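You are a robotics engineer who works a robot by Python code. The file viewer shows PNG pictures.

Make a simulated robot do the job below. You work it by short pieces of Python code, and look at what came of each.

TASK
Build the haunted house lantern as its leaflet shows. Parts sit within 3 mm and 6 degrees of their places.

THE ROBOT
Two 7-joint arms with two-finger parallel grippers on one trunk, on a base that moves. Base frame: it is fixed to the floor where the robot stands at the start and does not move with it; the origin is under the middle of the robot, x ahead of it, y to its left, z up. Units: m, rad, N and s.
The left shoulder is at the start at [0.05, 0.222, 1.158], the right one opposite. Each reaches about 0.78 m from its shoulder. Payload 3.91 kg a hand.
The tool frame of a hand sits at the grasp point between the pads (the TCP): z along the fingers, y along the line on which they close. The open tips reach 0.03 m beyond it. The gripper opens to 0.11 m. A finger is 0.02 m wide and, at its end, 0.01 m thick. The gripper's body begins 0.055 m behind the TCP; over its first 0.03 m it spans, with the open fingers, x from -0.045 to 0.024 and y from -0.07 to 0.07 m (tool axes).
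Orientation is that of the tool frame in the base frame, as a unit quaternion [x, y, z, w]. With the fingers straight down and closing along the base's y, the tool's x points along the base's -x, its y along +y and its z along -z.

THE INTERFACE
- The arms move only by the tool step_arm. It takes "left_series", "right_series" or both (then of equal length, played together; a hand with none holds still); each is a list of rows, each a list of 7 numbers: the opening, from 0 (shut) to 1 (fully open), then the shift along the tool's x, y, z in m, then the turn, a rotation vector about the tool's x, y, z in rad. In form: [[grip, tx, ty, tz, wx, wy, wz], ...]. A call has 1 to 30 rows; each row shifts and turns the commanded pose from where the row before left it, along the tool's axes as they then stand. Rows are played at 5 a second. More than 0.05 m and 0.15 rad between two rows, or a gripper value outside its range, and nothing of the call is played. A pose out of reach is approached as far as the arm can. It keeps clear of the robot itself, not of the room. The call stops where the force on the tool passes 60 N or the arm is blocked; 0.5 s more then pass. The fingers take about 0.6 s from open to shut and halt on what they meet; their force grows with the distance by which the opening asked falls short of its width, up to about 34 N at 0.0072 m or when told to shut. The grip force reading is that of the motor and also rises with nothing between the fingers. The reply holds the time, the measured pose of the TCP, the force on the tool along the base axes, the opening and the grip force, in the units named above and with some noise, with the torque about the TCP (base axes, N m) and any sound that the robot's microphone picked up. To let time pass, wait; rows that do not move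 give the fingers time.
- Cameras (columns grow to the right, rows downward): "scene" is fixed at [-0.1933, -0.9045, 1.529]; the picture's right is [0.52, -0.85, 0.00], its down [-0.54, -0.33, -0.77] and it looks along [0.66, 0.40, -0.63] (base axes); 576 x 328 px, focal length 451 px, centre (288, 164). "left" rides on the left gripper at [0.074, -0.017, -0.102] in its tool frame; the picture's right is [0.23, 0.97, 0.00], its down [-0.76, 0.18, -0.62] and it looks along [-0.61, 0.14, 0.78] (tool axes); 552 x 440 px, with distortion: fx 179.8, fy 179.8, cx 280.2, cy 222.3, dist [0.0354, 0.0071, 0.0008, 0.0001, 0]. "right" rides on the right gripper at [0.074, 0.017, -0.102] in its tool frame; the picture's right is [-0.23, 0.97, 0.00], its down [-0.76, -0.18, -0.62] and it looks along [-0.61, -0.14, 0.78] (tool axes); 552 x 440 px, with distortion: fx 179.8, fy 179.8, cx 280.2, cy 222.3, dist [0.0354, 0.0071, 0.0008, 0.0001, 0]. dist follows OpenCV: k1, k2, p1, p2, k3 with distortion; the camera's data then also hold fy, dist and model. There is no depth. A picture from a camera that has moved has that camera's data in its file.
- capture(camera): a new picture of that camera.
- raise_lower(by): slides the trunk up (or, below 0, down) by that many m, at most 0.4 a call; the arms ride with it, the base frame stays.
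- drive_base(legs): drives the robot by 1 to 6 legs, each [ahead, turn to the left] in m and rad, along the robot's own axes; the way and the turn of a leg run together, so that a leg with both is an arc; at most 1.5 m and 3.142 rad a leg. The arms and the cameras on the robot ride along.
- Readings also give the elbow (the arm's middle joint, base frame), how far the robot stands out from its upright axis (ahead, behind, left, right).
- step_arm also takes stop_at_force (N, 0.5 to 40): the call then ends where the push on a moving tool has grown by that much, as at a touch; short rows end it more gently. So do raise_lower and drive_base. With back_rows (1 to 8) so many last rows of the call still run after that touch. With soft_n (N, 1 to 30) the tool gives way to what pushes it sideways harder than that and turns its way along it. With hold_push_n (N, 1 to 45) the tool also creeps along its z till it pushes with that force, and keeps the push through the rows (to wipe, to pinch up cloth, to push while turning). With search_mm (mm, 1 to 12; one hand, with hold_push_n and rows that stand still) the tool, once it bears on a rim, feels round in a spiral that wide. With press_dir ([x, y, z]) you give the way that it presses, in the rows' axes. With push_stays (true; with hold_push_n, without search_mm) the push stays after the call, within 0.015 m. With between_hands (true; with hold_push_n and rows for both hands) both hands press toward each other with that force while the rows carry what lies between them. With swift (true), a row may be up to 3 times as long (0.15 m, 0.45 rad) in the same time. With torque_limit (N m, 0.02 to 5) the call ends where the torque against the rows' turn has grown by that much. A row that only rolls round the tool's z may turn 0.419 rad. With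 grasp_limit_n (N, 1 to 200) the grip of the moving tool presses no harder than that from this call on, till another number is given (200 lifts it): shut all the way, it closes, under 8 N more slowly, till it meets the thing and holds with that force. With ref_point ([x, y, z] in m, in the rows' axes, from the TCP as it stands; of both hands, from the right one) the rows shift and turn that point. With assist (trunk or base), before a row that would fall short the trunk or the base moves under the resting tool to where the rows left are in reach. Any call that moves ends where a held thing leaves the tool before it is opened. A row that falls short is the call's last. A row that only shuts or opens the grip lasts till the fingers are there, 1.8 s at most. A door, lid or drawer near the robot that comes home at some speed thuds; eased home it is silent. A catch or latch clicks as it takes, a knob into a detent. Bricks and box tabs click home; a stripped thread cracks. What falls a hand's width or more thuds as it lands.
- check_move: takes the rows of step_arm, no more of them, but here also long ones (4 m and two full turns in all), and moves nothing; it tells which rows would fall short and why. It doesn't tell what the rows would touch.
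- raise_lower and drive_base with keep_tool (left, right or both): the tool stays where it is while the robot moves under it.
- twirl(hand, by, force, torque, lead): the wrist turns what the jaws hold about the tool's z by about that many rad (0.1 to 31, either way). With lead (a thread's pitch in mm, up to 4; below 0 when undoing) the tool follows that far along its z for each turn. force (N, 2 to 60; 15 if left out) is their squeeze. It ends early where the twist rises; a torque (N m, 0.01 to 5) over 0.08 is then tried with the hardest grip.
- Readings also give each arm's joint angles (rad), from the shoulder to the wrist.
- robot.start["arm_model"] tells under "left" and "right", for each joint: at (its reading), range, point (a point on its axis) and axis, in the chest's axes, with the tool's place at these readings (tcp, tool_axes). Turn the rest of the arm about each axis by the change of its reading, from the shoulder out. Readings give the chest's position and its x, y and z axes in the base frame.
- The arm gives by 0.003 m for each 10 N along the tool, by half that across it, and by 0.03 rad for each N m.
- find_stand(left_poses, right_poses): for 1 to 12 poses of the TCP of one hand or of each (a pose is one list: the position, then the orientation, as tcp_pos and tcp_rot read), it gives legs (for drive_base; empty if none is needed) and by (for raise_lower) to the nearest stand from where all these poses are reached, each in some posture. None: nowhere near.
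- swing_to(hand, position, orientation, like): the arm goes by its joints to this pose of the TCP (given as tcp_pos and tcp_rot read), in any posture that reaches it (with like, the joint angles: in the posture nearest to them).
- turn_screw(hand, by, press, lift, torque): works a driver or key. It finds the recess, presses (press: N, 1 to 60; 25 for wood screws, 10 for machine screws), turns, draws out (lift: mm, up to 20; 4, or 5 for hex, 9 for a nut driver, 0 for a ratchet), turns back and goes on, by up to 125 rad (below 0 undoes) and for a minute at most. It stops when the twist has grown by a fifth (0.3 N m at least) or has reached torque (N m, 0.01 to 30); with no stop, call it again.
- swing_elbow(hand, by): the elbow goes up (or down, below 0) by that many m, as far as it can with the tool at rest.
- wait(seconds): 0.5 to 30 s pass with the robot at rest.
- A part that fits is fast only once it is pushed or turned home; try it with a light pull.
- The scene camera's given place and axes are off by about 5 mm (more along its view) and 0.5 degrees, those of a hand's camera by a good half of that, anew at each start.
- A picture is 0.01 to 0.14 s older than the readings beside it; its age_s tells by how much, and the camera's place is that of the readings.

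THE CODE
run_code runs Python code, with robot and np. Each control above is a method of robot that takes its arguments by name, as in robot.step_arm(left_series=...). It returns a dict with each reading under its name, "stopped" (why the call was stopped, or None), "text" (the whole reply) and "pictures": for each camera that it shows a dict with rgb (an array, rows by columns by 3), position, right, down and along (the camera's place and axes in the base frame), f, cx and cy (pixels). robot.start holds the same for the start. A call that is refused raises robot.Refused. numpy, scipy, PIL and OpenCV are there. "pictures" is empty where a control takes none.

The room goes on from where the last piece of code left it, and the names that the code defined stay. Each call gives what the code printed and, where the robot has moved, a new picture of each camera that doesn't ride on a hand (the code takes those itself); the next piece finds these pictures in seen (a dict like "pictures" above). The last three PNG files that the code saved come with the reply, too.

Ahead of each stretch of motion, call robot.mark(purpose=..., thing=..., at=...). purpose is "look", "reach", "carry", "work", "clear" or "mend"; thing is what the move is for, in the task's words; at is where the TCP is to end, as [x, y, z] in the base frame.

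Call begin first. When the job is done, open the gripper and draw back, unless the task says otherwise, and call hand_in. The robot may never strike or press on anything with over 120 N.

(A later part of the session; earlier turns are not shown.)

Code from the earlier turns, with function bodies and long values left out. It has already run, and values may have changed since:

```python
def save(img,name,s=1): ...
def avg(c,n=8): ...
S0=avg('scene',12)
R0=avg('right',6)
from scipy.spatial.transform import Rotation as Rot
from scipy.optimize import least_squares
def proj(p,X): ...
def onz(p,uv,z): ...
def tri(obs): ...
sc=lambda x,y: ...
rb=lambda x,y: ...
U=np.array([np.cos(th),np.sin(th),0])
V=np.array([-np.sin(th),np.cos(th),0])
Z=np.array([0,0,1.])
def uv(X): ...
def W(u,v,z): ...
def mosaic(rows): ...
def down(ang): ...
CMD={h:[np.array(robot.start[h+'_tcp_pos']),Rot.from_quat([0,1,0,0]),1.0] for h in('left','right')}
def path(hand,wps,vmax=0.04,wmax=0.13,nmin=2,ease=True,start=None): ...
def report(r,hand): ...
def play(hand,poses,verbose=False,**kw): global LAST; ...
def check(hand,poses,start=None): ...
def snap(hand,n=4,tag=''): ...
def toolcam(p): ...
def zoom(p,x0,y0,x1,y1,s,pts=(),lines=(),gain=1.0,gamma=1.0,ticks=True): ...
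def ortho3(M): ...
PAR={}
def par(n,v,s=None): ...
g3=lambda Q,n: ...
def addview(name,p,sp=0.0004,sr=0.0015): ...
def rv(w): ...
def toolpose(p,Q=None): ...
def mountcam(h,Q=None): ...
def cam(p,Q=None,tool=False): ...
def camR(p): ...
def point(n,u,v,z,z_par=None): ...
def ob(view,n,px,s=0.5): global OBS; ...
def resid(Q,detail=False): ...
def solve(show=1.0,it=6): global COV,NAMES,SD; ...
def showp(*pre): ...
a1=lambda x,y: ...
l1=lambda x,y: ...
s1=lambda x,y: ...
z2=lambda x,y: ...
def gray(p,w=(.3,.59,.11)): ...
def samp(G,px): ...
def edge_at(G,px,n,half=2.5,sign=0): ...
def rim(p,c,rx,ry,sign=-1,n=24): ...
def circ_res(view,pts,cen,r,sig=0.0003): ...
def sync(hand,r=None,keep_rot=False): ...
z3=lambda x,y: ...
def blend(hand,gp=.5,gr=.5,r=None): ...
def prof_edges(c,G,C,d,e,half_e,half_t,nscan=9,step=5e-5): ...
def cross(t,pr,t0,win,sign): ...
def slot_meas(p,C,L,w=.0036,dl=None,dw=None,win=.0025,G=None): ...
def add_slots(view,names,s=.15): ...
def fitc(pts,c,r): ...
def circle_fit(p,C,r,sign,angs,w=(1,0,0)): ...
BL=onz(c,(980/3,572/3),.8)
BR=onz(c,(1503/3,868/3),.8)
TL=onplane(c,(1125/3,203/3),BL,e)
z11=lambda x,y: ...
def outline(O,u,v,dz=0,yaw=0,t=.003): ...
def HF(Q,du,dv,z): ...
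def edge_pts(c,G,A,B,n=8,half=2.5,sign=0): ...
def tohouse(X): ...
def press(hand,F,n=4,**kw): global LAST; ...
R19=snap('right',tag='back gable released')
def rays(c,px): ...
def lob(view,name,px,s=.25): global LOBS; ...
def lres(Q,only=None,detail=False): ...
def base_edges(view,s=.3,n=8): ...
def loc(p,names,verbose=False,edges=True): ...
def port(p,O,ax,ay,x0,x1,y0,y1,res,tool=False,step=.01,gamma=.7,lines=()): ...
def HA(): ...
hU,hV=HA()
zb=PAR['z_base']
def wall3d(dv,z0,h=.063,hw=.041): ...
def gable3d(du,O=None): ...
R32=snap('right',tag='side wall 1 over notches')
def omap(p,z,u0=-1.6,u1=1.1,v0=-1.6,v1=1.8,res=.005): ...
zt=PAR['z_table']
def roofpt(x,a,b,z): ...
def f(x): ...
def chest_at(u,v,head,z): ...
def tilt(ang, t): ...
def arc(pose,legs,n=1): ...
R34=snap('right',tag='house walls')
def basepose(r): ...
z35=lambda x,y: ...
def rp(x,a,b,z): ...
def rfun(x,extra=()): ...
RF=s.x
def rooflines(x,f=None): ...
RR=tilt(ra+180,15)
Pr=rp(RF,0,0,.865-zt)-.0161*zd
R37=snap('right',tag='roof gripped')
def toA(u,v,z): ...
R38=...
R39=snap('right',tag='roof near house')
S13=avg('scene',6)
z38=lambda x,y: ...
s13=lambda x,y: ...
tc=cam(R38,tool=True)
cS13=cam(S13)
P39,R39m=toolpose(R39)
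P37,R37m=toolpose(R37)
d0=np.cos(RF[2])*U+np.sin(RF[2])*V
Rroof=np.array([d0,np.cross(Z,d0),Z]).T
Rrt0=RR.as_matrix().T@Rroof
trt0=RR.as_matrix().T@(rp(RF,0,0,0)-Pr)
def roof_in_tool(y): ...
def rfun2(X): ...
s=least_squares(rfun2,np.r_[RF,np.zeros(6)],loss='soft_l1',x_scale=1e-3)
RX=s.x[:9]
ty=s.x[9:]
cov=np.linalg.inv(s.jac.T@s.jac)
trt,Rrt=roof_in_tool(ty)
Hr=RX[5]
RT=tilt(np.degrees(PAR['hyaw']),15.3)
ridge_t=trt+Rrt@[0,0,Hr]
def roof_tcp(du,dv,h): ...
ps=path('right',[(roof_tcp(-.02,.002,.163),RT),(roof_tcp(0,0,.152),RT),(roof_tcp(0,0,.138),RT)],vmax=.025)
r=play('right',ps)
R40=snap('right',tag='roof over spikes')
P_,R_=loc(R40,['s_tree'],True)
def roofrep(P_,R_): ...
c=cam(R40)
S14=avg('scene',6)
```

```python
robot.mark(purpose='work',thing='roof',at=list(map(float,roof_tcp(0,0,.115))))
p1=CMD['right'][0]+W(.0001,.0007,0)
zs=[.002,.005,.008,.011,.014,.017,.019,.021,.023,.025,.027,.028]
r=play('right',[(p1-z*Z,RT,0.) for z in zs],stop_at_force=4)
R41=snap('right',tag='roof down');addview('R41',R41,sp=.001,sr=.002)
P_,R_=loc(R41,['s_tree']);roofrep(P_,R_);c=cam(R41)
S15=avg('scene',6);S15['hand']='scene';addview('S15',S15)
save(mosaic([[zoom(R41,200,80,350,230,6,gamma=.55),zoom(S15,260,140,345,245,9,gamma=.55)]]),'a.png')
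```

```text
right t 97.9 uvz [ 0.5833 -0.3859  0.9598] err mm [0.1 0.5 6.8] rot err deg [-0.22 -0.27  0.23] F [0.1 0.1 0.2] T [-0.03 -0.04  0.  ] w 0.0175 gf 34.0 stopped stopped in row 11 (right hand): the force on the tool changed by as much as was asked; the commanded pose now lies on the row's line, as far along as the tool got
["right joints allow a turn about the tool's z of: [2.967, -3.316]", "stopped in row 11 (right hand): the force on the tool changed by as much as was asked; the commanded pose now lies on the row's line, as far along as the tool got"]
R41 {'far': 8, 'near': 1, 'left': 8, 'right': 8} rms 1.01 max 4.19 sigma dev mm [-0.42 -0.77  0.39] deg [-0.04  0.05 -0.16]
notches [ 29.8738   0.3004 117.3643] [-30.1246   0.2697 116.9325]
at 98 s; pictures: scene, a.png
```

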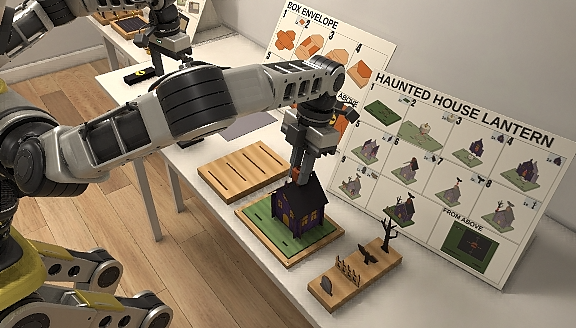

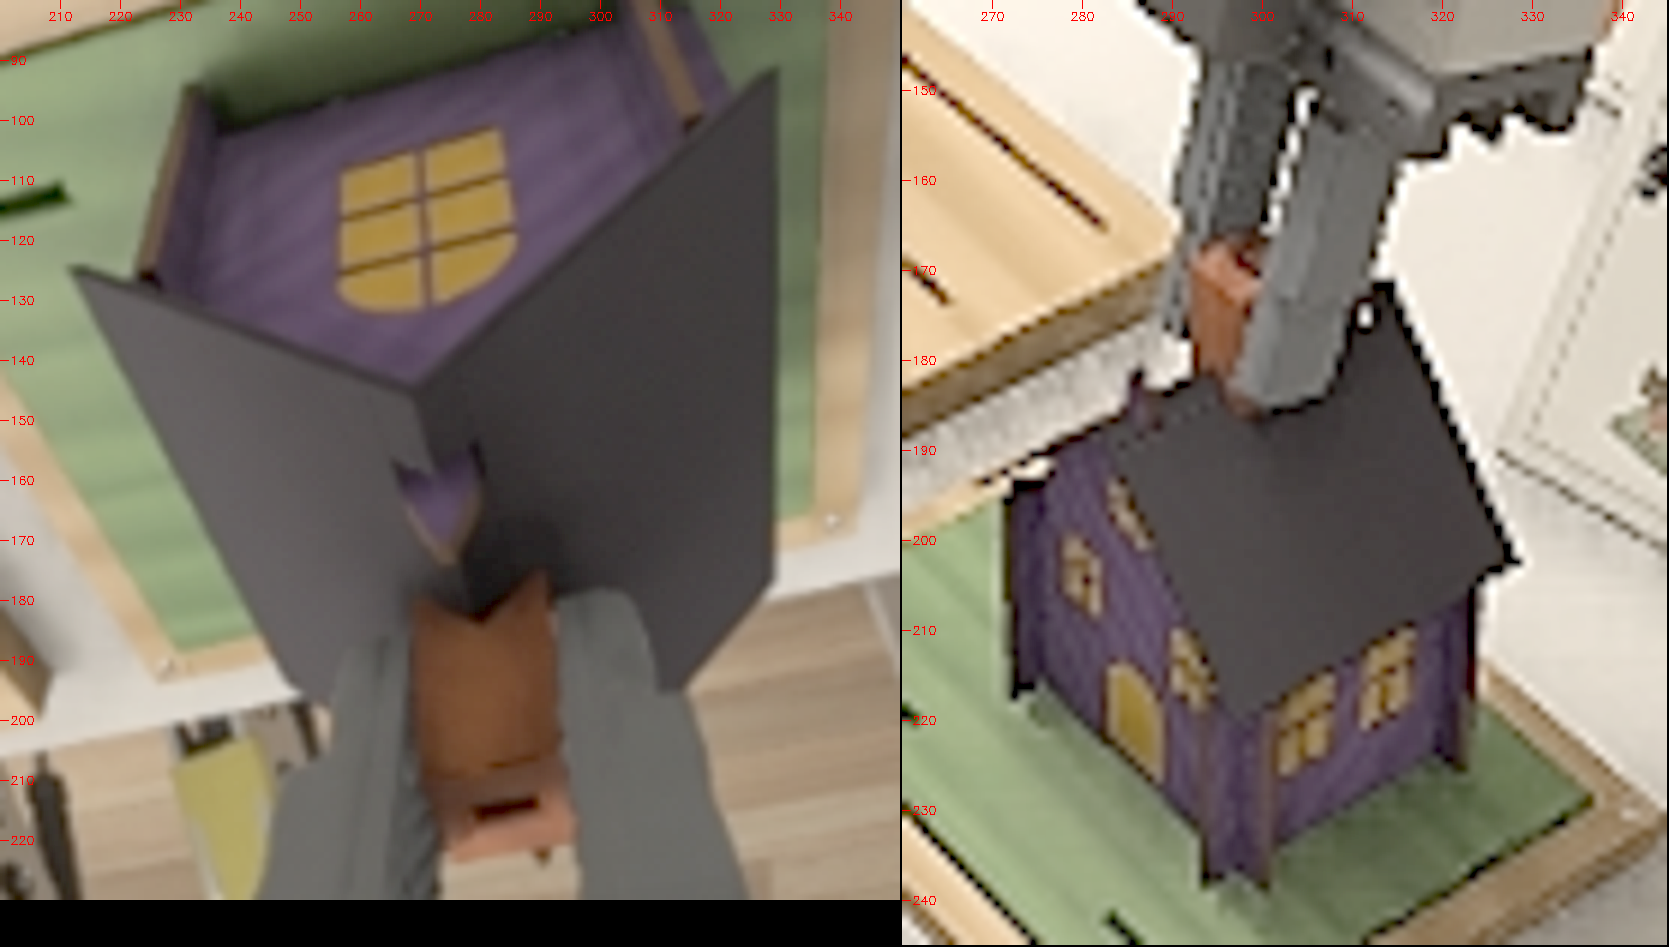

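```python
CMD['right'][0]=np.array([p1[0],p1[1],.9595]);blend('right',0,.5)
p1=CMD['right'][0].copy();Rn=CMD['right'][1]
Pup=W(.59,-.41,1.01)
robot.mark(purpose='clear',thing='roof',at=list(map(float,Pup)))
ps=[(p1,Rn,.27)]+path('right',[(p1+.03*Z+.004*U,Rn,.27),(Pup,tilt(-25,8),.24)],start=(p1,Rn,.27),vmax=.025)
r=play('right',ps)
R42=snap('right',tag='roof released');addview('R42',R42,sp=.001,sr=.002)
P_,R_=loc(R42,[]);c=cam(R42)
S16=avg('scene',6);S16['hand']='scene';addview('S16',S16)
def houseroof(h,du=0,dv=0):return rooflines(RX,lambda a,b,z:HF(PAR,du+a,dv+b,zb+h+z-RX[5]))
save(mosaic([[zoom(R42,170,70,320,220,6,gamma=.55,lines=[proj(c,l) for l in houseroof(.116)]),zoom(S16,260,150,345,245,9,gamma=.55,lines=[proj(cam(S16),l) for l in houseroof(.116)])]]),'a.png')
save(R42['rgb'],'b.png',2)
```

```text
right t 100.1 uvz [ 0.5907 -0.4098  1.0101] err mm [0.7 0.2 0.1] rot err deg [ 0.39  0.22 -0.32] F [0.2 0.4 0.4] T [ 0.04 -0.01  0.02] w 0.0265 gf 0.0 stopped None
["right joints allow a turn about the tool's z of: [2.618, -3.665]"]
R42 {'far': 7, 'near': 1, 'left': 4, 'right': 8} rms 0.34 max 0.94 sigma dev mm [-1.09 -1.78 -0.05] deg [-0.08  0.04  0.01]
at 100 s; pictures: scene, a.png, b.png
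```

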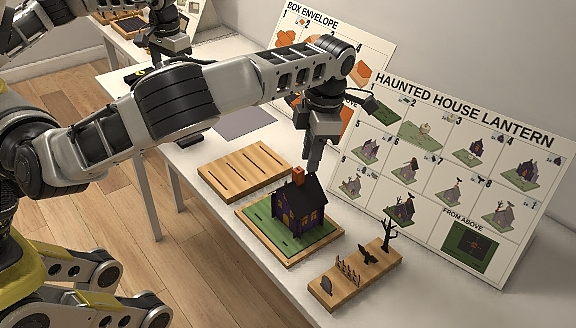

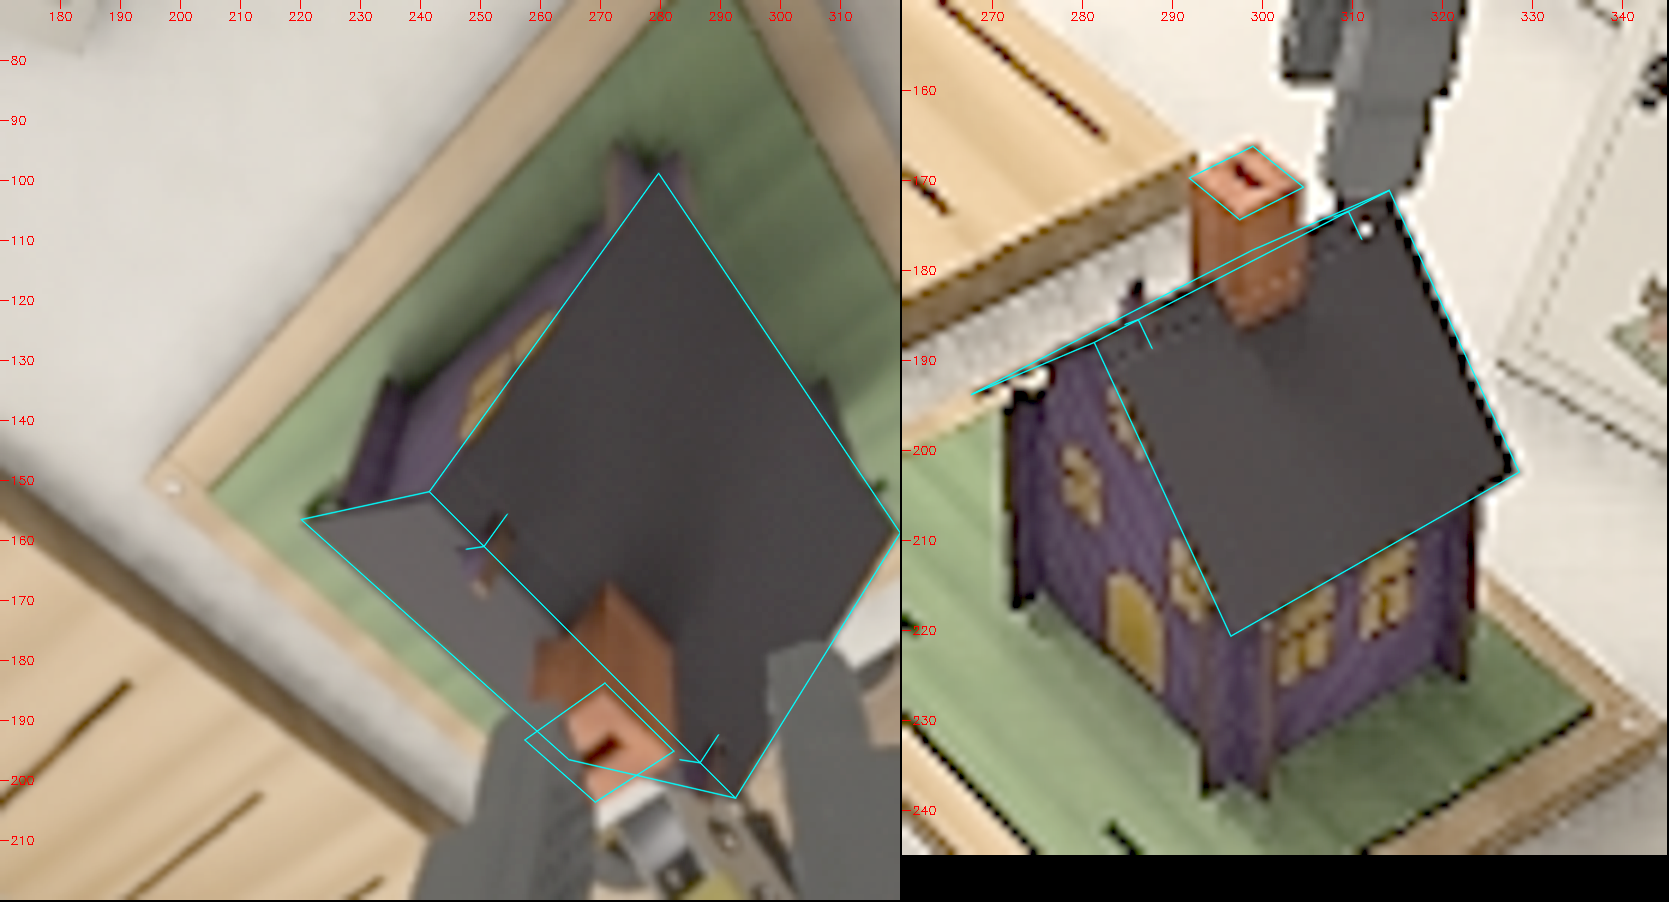

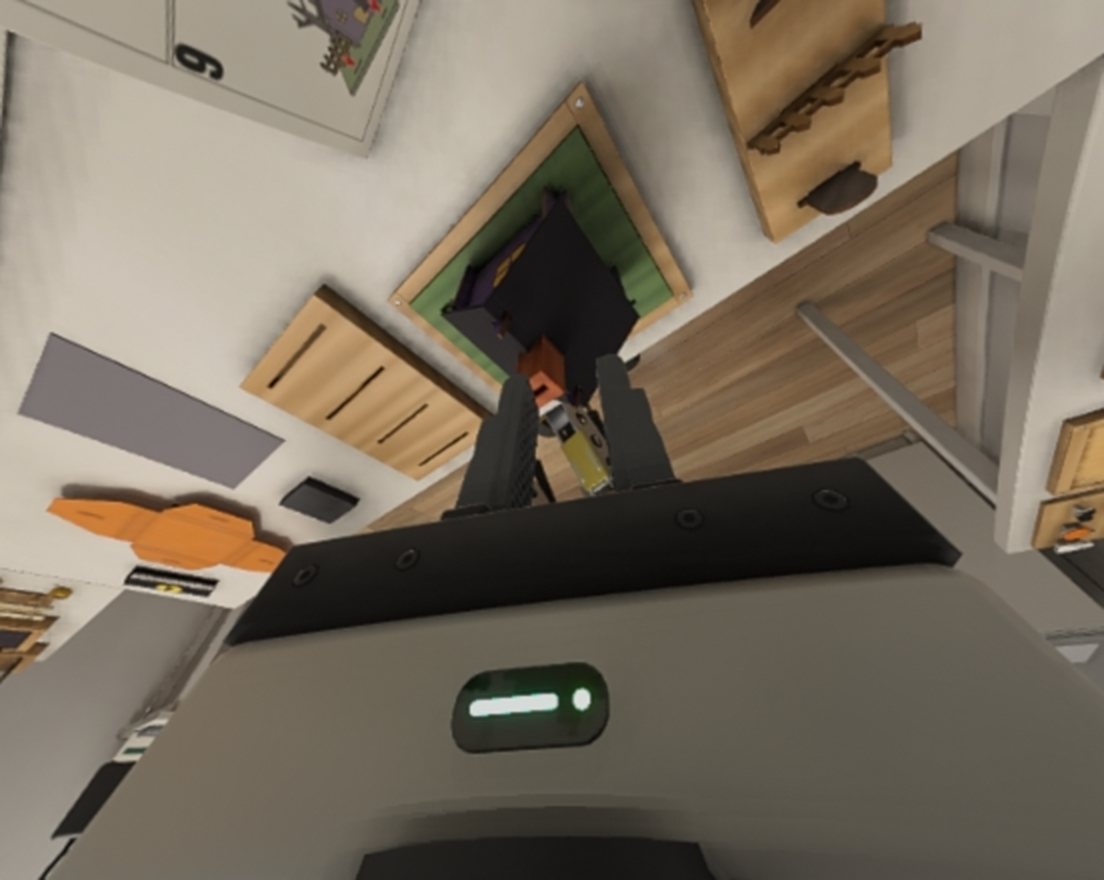

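```python
c=cam(R34)
for n,px,z in(('tomb',(220+241/5,100+580/5),.822),('tomb top',(220+245/5,100+672/5),.85),('fence',(220+356/5,100+548/5),.822),('fence top',(220+358/5,100+686/5),.85),('bat',(220+467/5,100+582/5),.85)):print(n,uv(onz(c,px,z)))
us=(.5035,.5555,.6075,.6595)
rows=[]
for p,sg in((R0,-1),(S16,-1),(R32,1)):
    rows.append([port(p,W(u+sg*.0015,-.5635,.8185),-V,Z,-.042,.042,-.005,.10,.00021) for u in us])
save(mosaic(rows),'a.png')
# leaflet plane
e1=(BR-BL);e2=(TL-BL);Lw=np.linalg.norm(e1);Lh=np.linalg.norm(e2);print(Lw,Lh)
save(mosaic([[port(p,BL,e1/Lw,e2/Lh,0,.30,0,.2,.0004,step=.05,gamma=.8) for p in(R34,R19)],[port(p,BL,e1/Lw,e2/Lh,.12,.42,0,.2,.0004,step=.05,gamma=.8) for p in(R0,S0|{'hand':'scene'})]]),'b.png')
```

```text
tomb [ 0.5048 -0.5467  0.822 ]
tomb top [ 0.5041 -0.5792  0.85  ]
fence [ 0.5559 -0.5287  0.822 ]
fence top [ 0.5567 -0.5967  0.85  ]
bat [ 0.5984 -0.5208  0.85  ]
0.4193628418161617 0.30454295681460475
at 100 s; pictures: a.png, b.png
```

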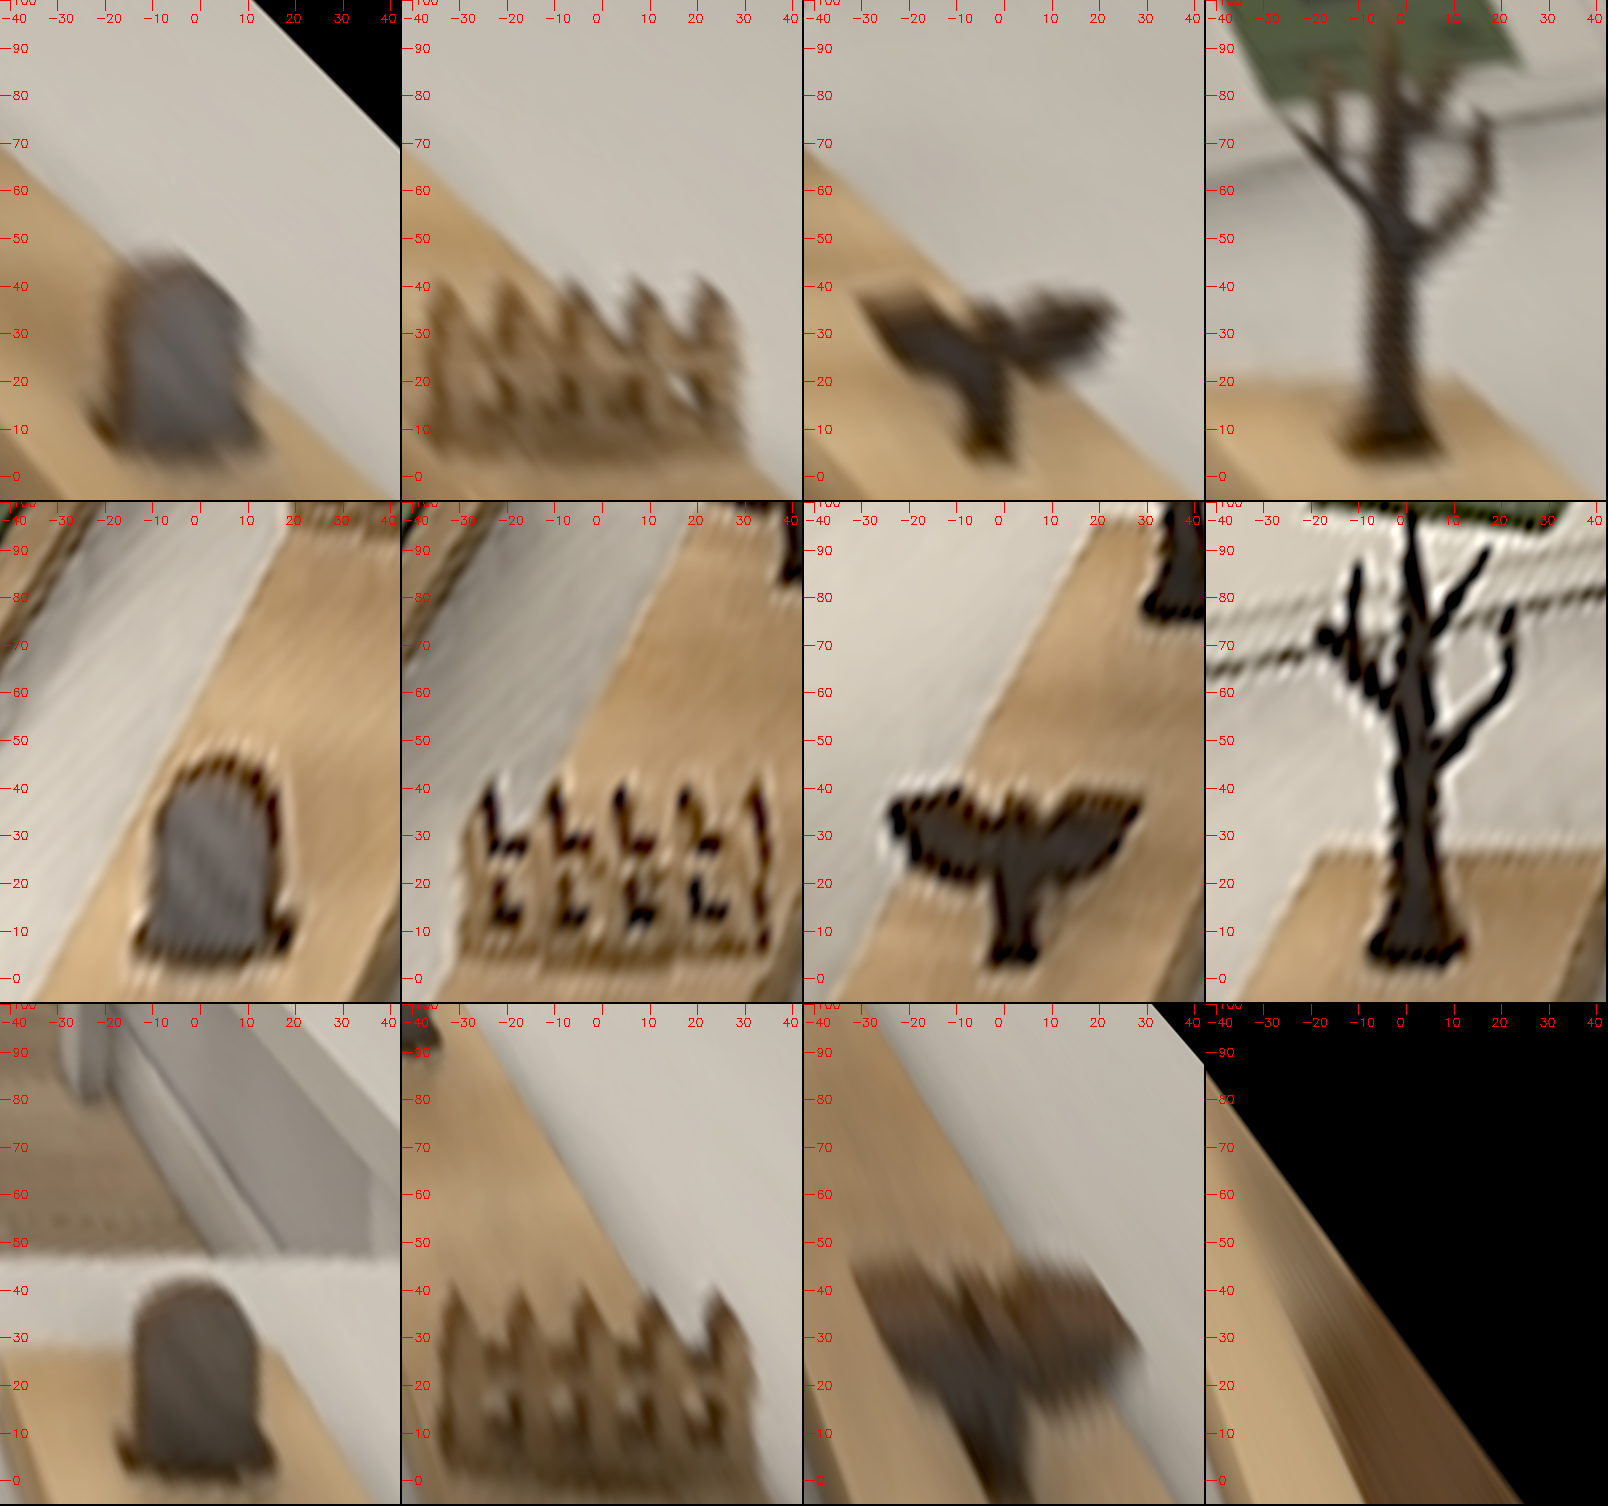

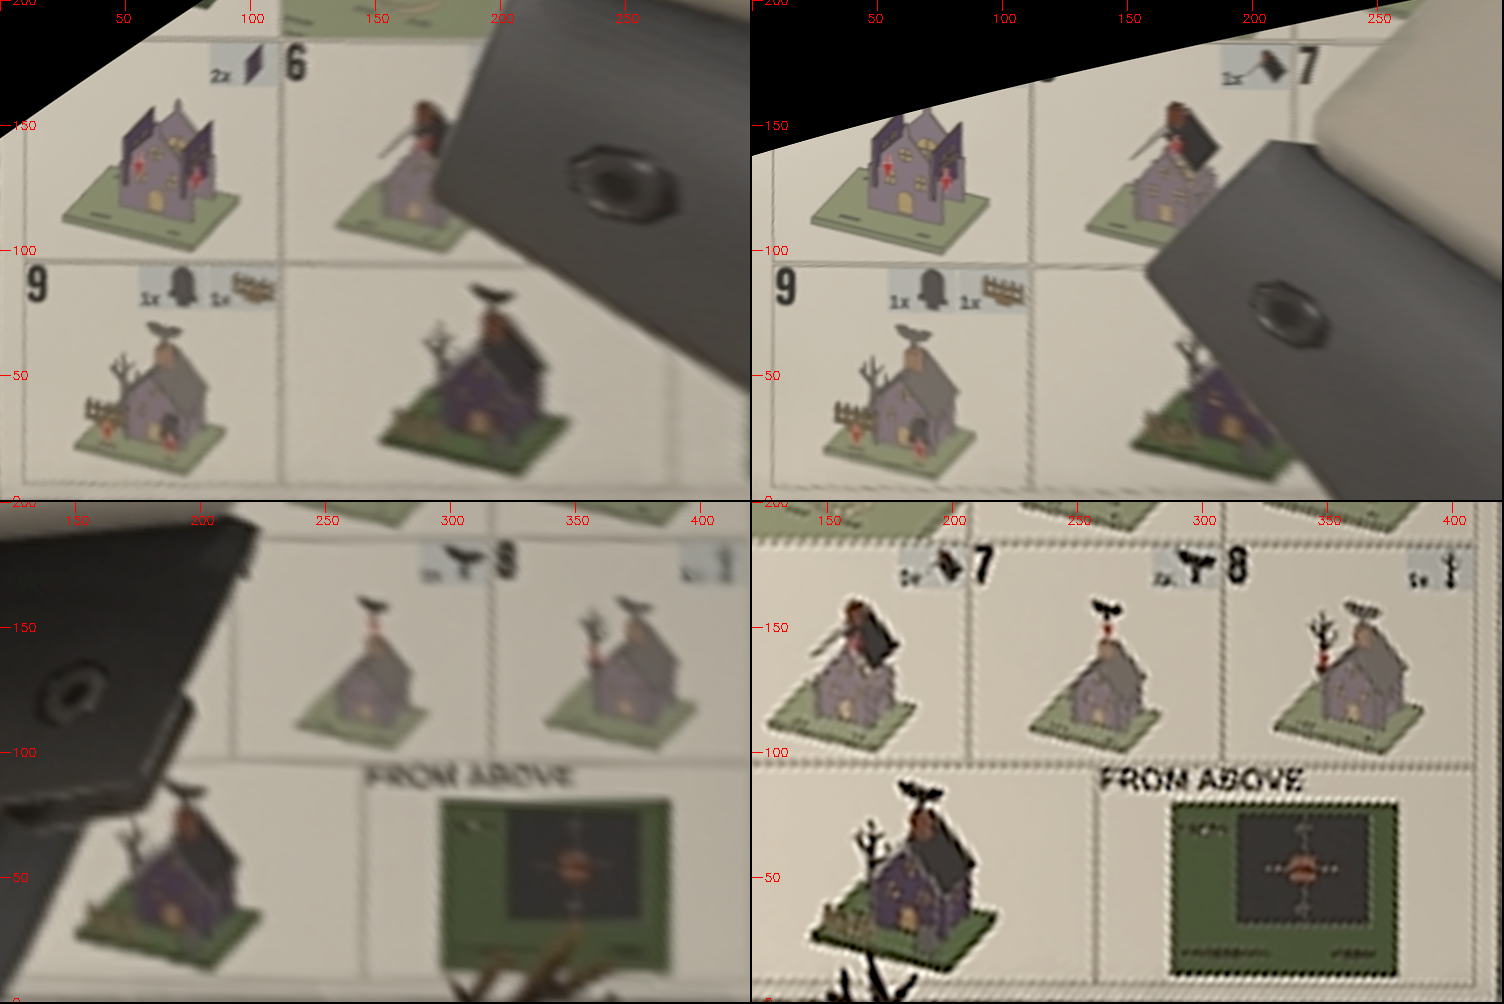

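```python
blend('right',.3,.5)
RB=down(-89.7)
robot.mark(purpose='reach',thing='bat',at=list(map(float,W(.6095,-.5635,.866))))
ps=path('right',[(W(.604,-.52,.985),tilt(-68,2),.2),(W(.6095,-.5635,.935),RB,.18),(W(.6095,-.5635,.905),RB,.16)],vmax=.033);check('right',ps)
r=play('right',ps);print(r['right_joint angles'])
R43=snap('right',tag='over bat');addview('R43',R43,sp=.001,sr=.002)
P_,R_=loc(R43,[]);print(uv(P_))
save(zoom(R43,170,90,400,270,7,gamma=.6),'a.png')
S17=avg('scene',4);S17['hand']='scene';save(zoom(S17,300,120,440,320,6,gamma=.7),'b.png')
```

```text
every row is in reach
right t 102.9 uvz [ 0.6092 -0.5633  0.9032] err mm [-0.3  0.2 -1.8] rot err deg [ 0.06  0.09 -0.15] F [-0.3 -0.4  0.1] T [-0.   -0.04  0.02] w 0.018 gf 0.2 stopped None
["right joints allow a turn about the tool's z of: [2.094, -4.363]"]
[-0.639, 2.124, -0.059, 1.072, -0.764, 1.208, 1.302]
R43 {'far': 1, 'near': 0, 'left': 0, 'right': 5} rms 0.23 max 0.37 sigma dev mm [-0.39  0.6   0.48] deg [ 0.02  0.02 -0.01]
[ 0.6088 -0.5627  0.9037]
at 103 s; pictures: scene, a.png, b.png
```

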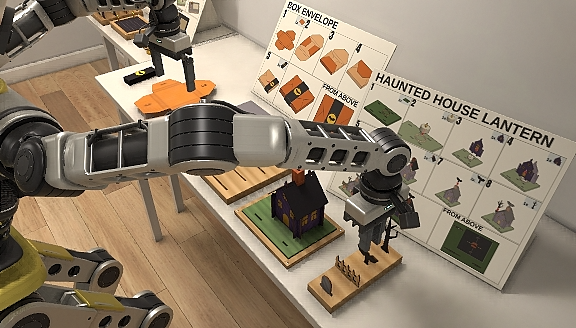

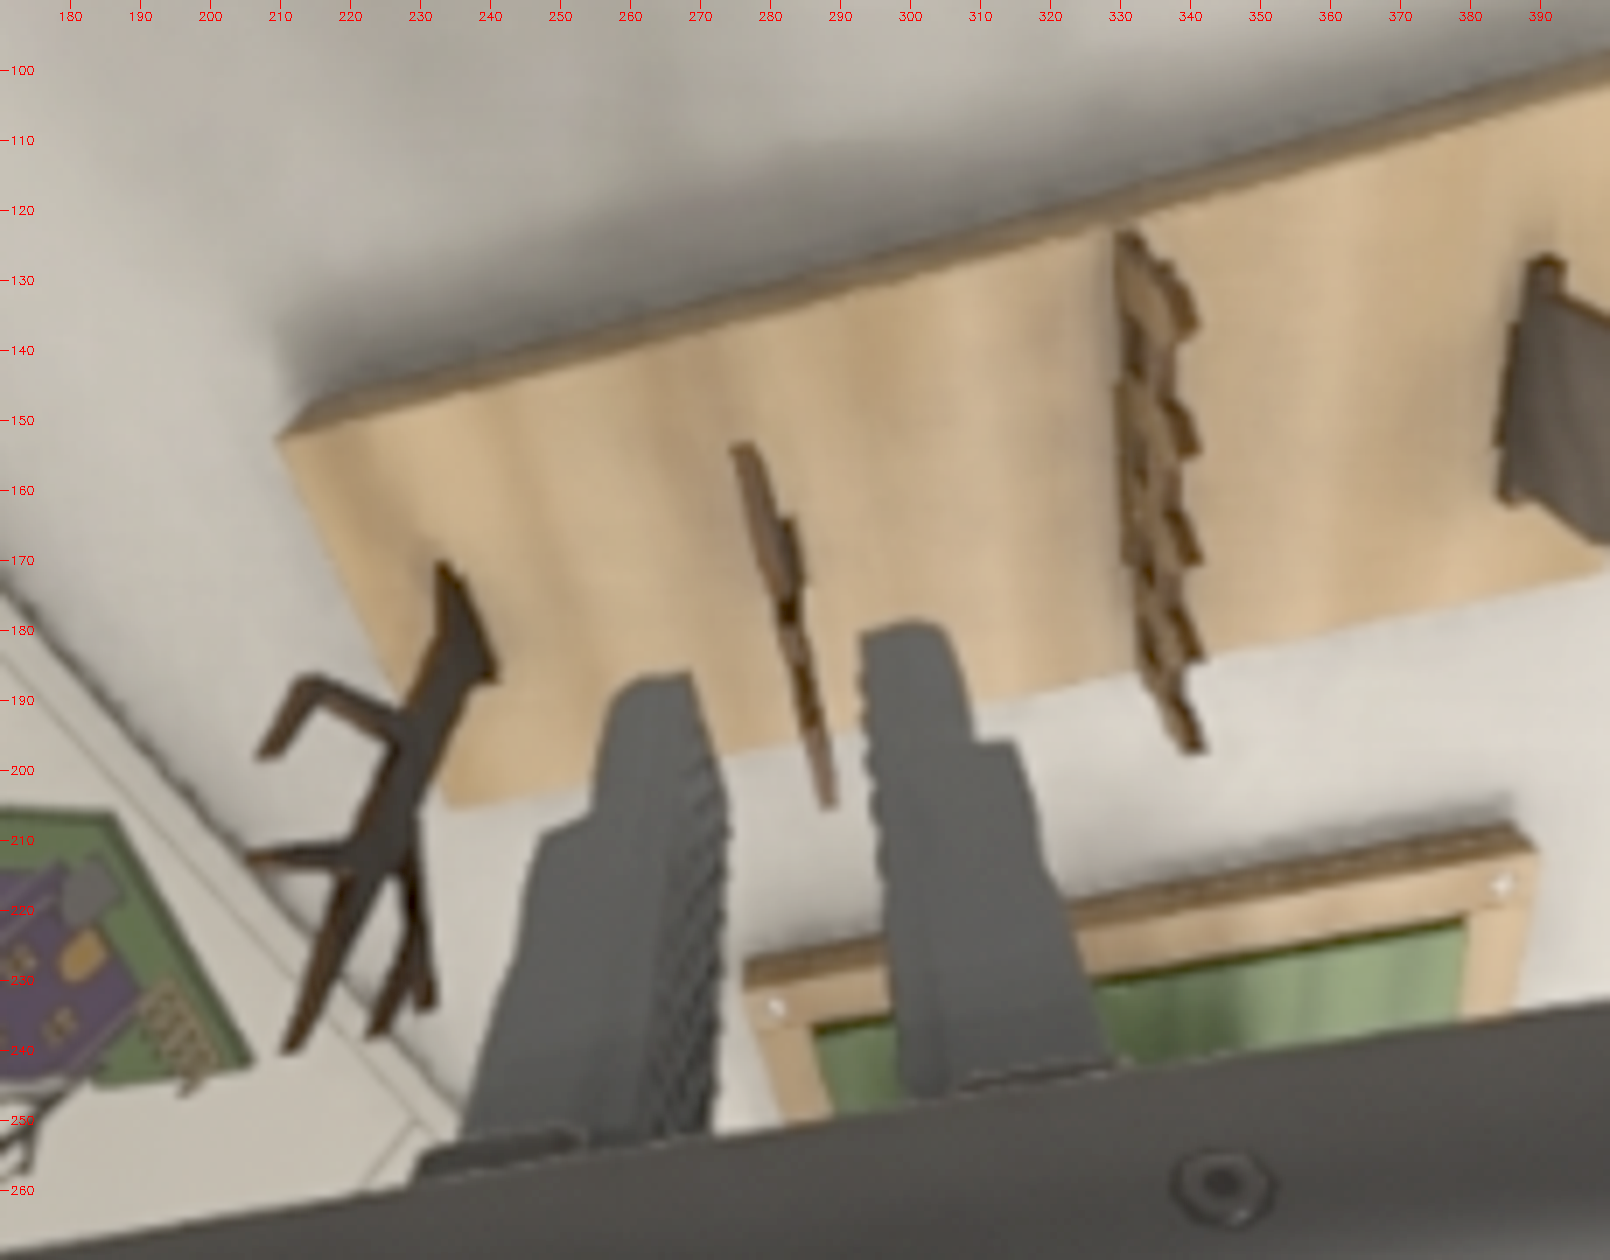

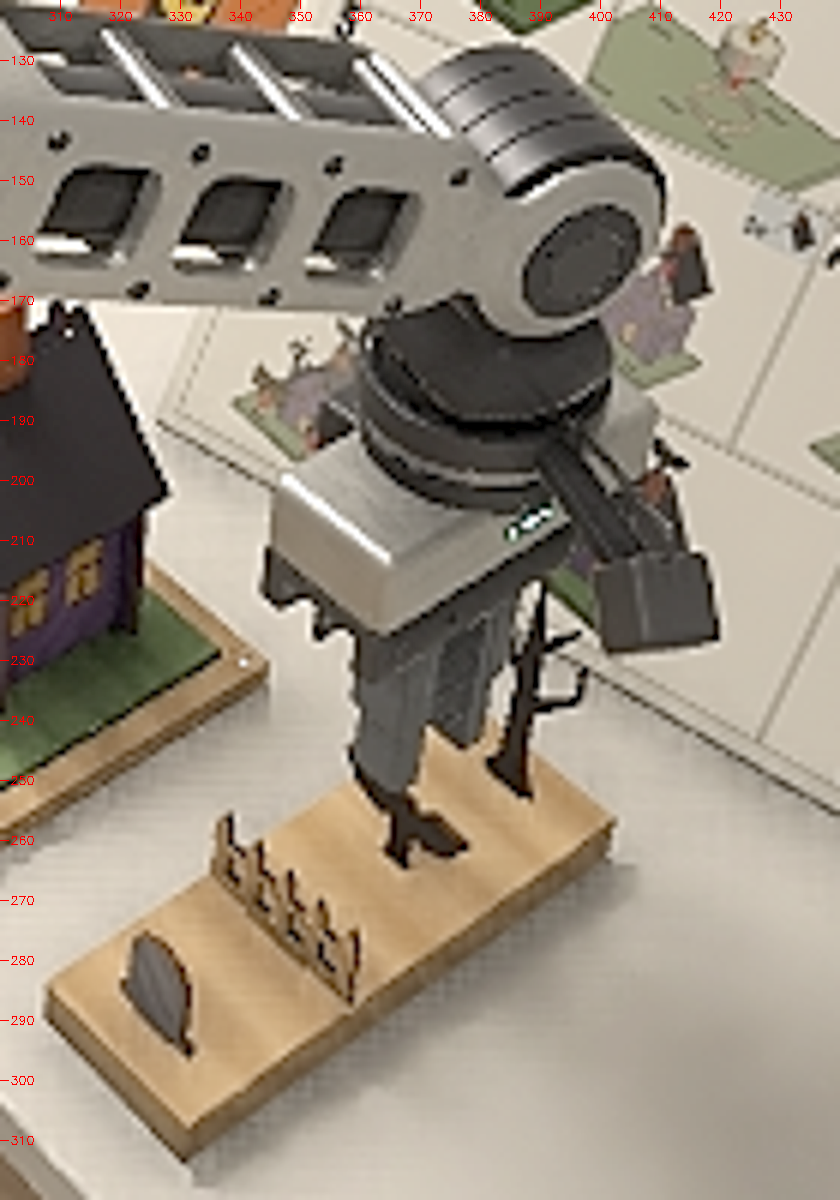

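```python
z43=lambda x,y:(170+x/7,90+y/7);s17=lambda x,y:(300+x/6,120+y/6)
c43=cam(R43);cS=cam(S16);c0=cam(R0)
for n,o in dict(
 tree_top=[(c43,z43(291,1053)),(cS,s17(544,578))],
 tree_rb=[(c43,z43(265,757)),(cS,sc(1420,487)),(c0,rb(208,610))],
 tree_rt=[(c43,z43(246,859)),(cS,sc(1414,441))],
 tree_foot_r=[(c43,z43(445,562)),(cS,sc(1350,662))],
 tree_foot_l=[(c43,z43(492,682)),(cS,sc(1288,620)),(c0,rb(421,513))],
 bat_r=[(c43,z43(742,444)),(cS,sc(1266,728)),(c0,rb(207,449))],
 bat_l=[(c43,z43(828,806)),(cS,sc(1106,592))],
 fence_top_l=[(c43,z43(1196,753)),(cS,sc(946,680)),(c0,rb(303,356))],
 fence_top_r=[(c43,z43(1188,328)),(cS,sc(1117,836)),(c0,rb(111,335))],
 rk2_fr=[(c43,z43(274,437)),(cS,sc(1464,692))],
 rk2_fl=[(c43,z43(446,809)),(cS,sc(1269,534)),(c0,rb(489,541))],
 ).items():
    X,e=tri(o);print(n,uv(X)*1e3,e.round(1))
save(mosaic([[port(R43,W(.6615-.0015,-.5635,.8185),-V,Z,-.042,.042,-.005,.105,.00015),port(R43,W(.5575+.0015,-.5635,.8185),-V,Z,-.042,.042,-.005,.06,.00015),port(R43,W(.5055+.0015,-.5635,.8185),-V,Z,-.042,.042,-.005,.06,.00015)]]),'a.png')
tc=cam(R43,tool=True);G=gray(R43,(.5,.5,0))
for A_,B_ in(([.024,-.0015,.050],[.012,-.0015,.050]),([-.012,-.0015,.050],[-.024,-.0015,.050]),([-.012,.0015,.050],[-.024,.0015,.050])):print([np.round(onz(tc,q,.050)*1e3,2) for q in edge_pts(tc,G,A_,B_,3,1.6)])
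```

```text
tree_top [ 657.4955 -564.0609  919.6061] [ 0.3 -0.3  0.1 -0.1]
tree_rb [ 659.8529 -582.509   892.712 ] [ 0.4 -1.6 -0.6  0.4  0.1  1.1]
tree_rt [ 655.3653 -582.0763  912.7347] [-0.  -0.7 -0.1 -0.2]
tree_foot_r [ 659.975  -573.7722  822.822 ] [-0.6 -0.8 -0.4 -0.3]
tree_foot_l [ 660.2657 -553.2376  820.9911] [-0.1 -1.4 -0.3 -0.8  0.1 -0.1]
bat_r [ 608.561  -589.814   852.0594] [ 0.1 -1.5 -0.4 -0.2  0.3  0.3]
bat_l [ 609.0726 -536.3766  851.0581] [-0.1 -0.9 -0.2 -0.4]
fence_top_l [ 557.3324 -534.5895  853.098 ] [ 0.  -0.8 -0.5  0.   0.   0.5]
fence_top_r [ 557.4193 -591.6853  854.4986] [ 0.3 -2.2 -0.6 -0.3  0.5  0.5]
rk2_fr [ 679.7318 -594.538   816.2042] [-1.  -0.7 -0.6 -0.1]
rk2_fl [ 677.2204 -530.6018  819.6826] [ 0.3 -1.  -0.2 -0.2  0.1  0.4]
[array([24.  , -1.52, 50.  ]), array([18.  , -1.72, 50.  ]), array([11.99, -1.83, 50.  ])]
[array([-12.01,  -1.69,  50.  ]), array([-18.  ,  -1.51,  50.  ]), array([-24.  ,  -1.46,  50.  ])]
[array([-11.98,   2.09,  50.  ]), array([-17.98,   1.94,  50.  ]), array([-24.01,   1.36,  50.  ])]
at 103 s; pictures: a.png
```

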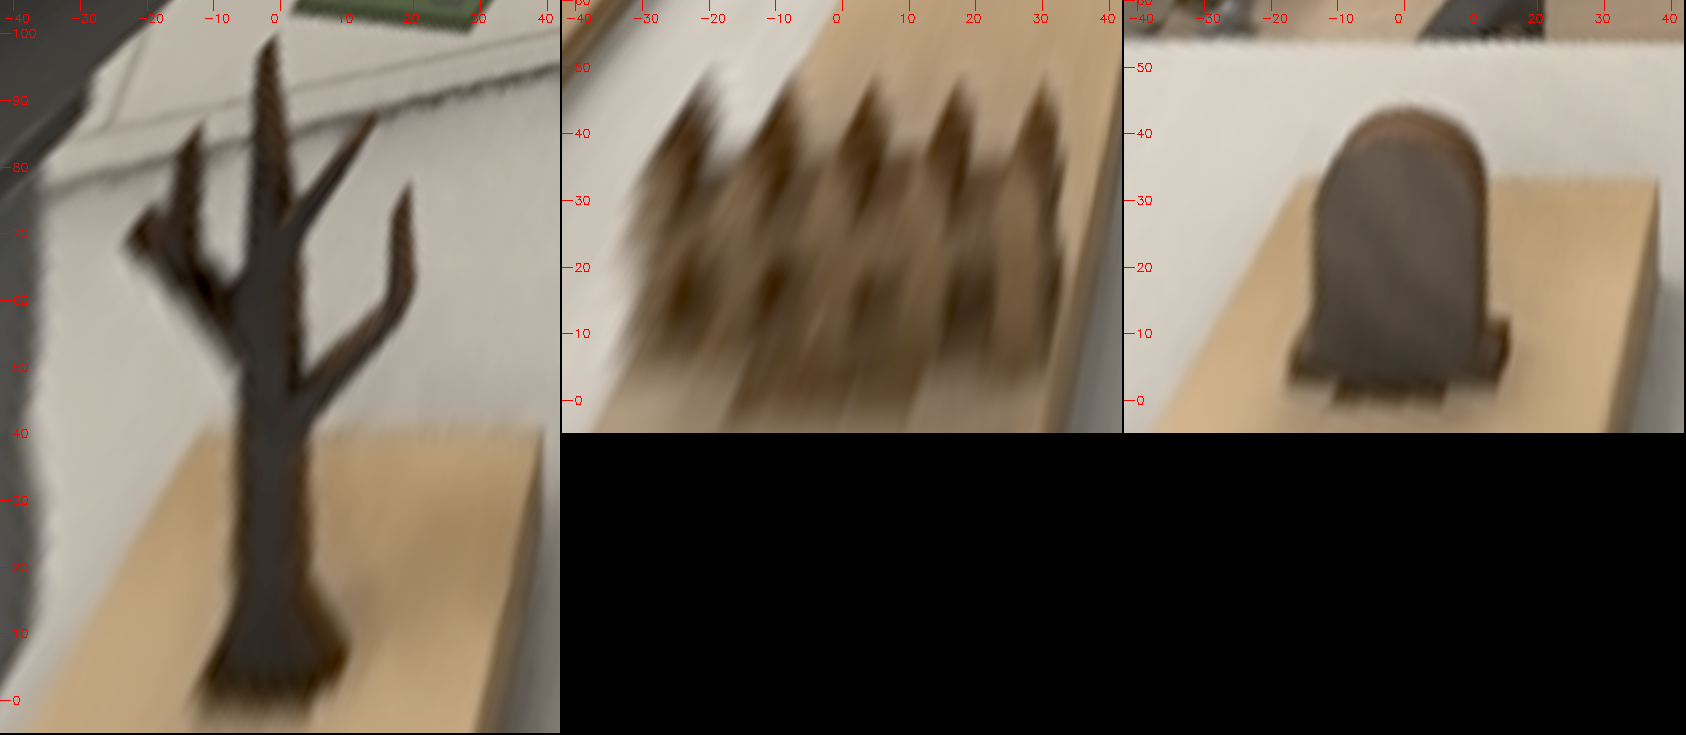

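```python
CMD['right'][0]=.6*CMD['right'][0]+.4*P_
Pb=W(.6088,-.5629,.8660)
r=play('right',path('right',[(Pb+.008*Z,RB,.12)],vmax=.02,nmin=3))
r=play('right',path('right',[(Pb,RB,.11)],nmin=2,ease=False),stop_at_force=2.5)
R44=snap('right',tag='at bat');addview('R44',R44,sp=.001,sr=.002)
tc=cam(R44,tool=True);G=gray(R44,(.5,.5,0))
print([np.round(onz(tc,q,.013)*1e3,2) for q in edge_pts(tc,G,[.024,-.0015,.013],[-.024,-.0015,.013],7,2)])
save(zoom(R44,170,120,330,280,7,gamma=.6),'a.png')
```

```text
right t 104.2 uvz [ 0.6096 -0.564   0.8739] err mm [ 0.8 -1.1 -0.1] rot err deg [0.06 0.09 0.01] F [-0.2  0.   0.7] T [ 0.03 -0.01 -0.04] w 0.0138 gf 0.1 stopped None
["right joints allow a turn about the tool's z of: [2.269, -4.363]"]
right t 105.2 uvz [ 0.6093 -0.5635  0.8652] err mm [ 0.5 -0.6 -0.8] rot err deg [0.06 0.09 0.01] F [ 0.6 -0.1  0.5] T [-0.02 -0.04 -0.02] w 0.012 gf 0.0 stopped None
["right joints allow a turn about the tool's z of: [2.269, -4.363]"]
[array([23.99, -1.75, 13.  ]), array([15.98, -1.8 , 13.  ]), array([ 8.03, -1.09, 13.  ]), array([-0.02, -1.71, 13.  ]), array([-7.99, -1.4 , 13.  ]), array([-16.04,  -1.83,  13.  ]), array([-24.04,  -1.79,  13.  ])]
at 105 s; pictures: scene, a.png
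```

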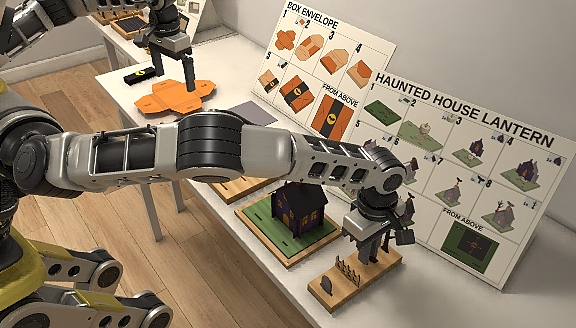

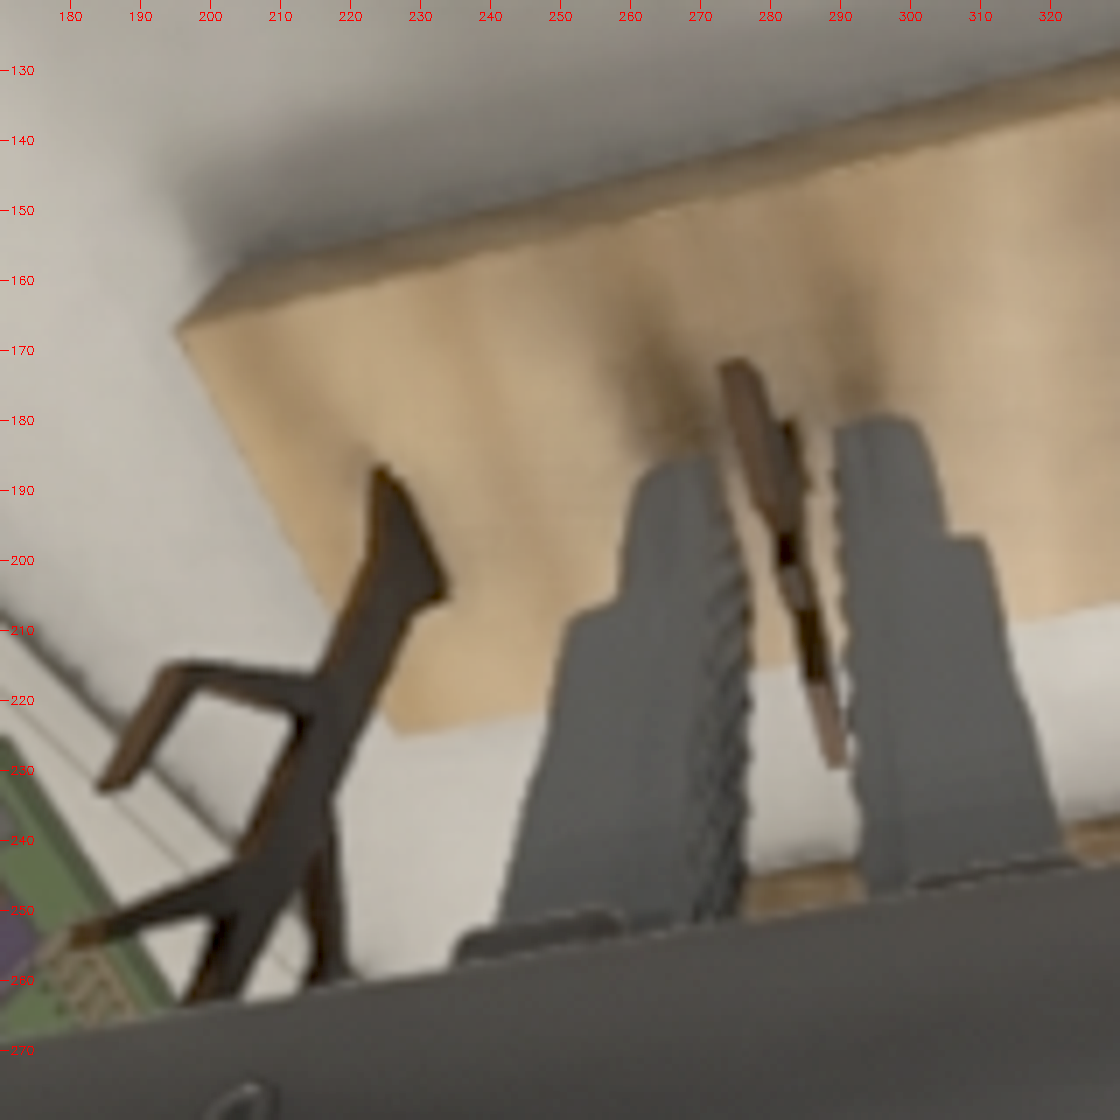

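```python
r=play('right',[(Pb,RB,0.)])
R45=snap('right',tag='bat gripped');addview('R45',R45,sp=.001,sr=.002)
blend('right',.4,.3);Pb=CMD['right'][0].copy()
RBh=down(-90+np.degrees(PAR['hyaw']))
Ph=HF(PAR,0,0,1.026)
robot.mark(purpose='carry',thing='bat',at=list(map(float,Ph)))
if r['right_grip_force']>20 and r['right_gripper_width']>.001:
    ps=path('right',[(Pb+.021*Z,RB)],vmax=.007,ease=False)
    ps+=path('right',[(W(.606,-.55,.94),RB),(W(.596,-.49,1.015),RBh),(W(.58,-.41,1.036),RBh),(Ph,RBh)],start=ps[-1],vmax=.033)
    r=play('right',ps);print(r['right_joint angles'],r['chest position'])
R46=snap('right',tag='bat over chimney');addview('R46',R46,sp=.001,sr=.002)
P_,R_=loc(R46,['s_tomb'],True);print(tohouse(P_))
save(mosaic([[zoom(R45,255,155,315,245,9,gamma=.55),zoom(R46,220,130,340,245,8,gamma=.55)]]),'a.png')
S18=avg('scene',6);S18['hand']='scene';addview('S18',S18);save(port(S18,HF(PAR,-.0015,0,zb),-hV,Z,-.05,.05,.11,.23,.00015),'b.png')
```

```text
right t 105.8 uvz [ 0.6094 -0.5635  0.8653] err mm [ 0.6 -0.6 -0.7] rot err deg [0.06 0.09 0.01] F [1.2 0.3 0.2] T [-0.01  0.02  0.02] w 0.0024 gf 34.0 stopped None
["right joints allow a turn about the tool's z of: [2.269, -4.363]"]
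right t 109.1 uvz [ 0.5767 -0.3875  1.0264] err mm [-0.1 -0.6  0.4] rot err deg [0.06 0.09 0.05] F [-0.1  0.4  0.2] T [-0.01 -0.01 -0.01] w 0.0024 gf 33.4 stopped None
["right joints allow a turn about the tool's z of: [1.222, -5.061]"]
[-0.232, 2.334, 0.042, 1.6, -0.819, 1.351, 1.836] [0.067, -0.0773, 1.071]
s_tomb [0.0813 0.4976 0.    ] w 3.94 l 15.20
R46 {'far': 1, 'near': 8, 'left': 2, 'right': 8} rms 0.73 max 2.14 sigma dev mm [-1.63 -0.9   0.76] deg [-0.03  0.06  0.08]
[ -1.7753  -1.5016 212.5279]
at 109 s; pictures: scene, a.png, b.png
```

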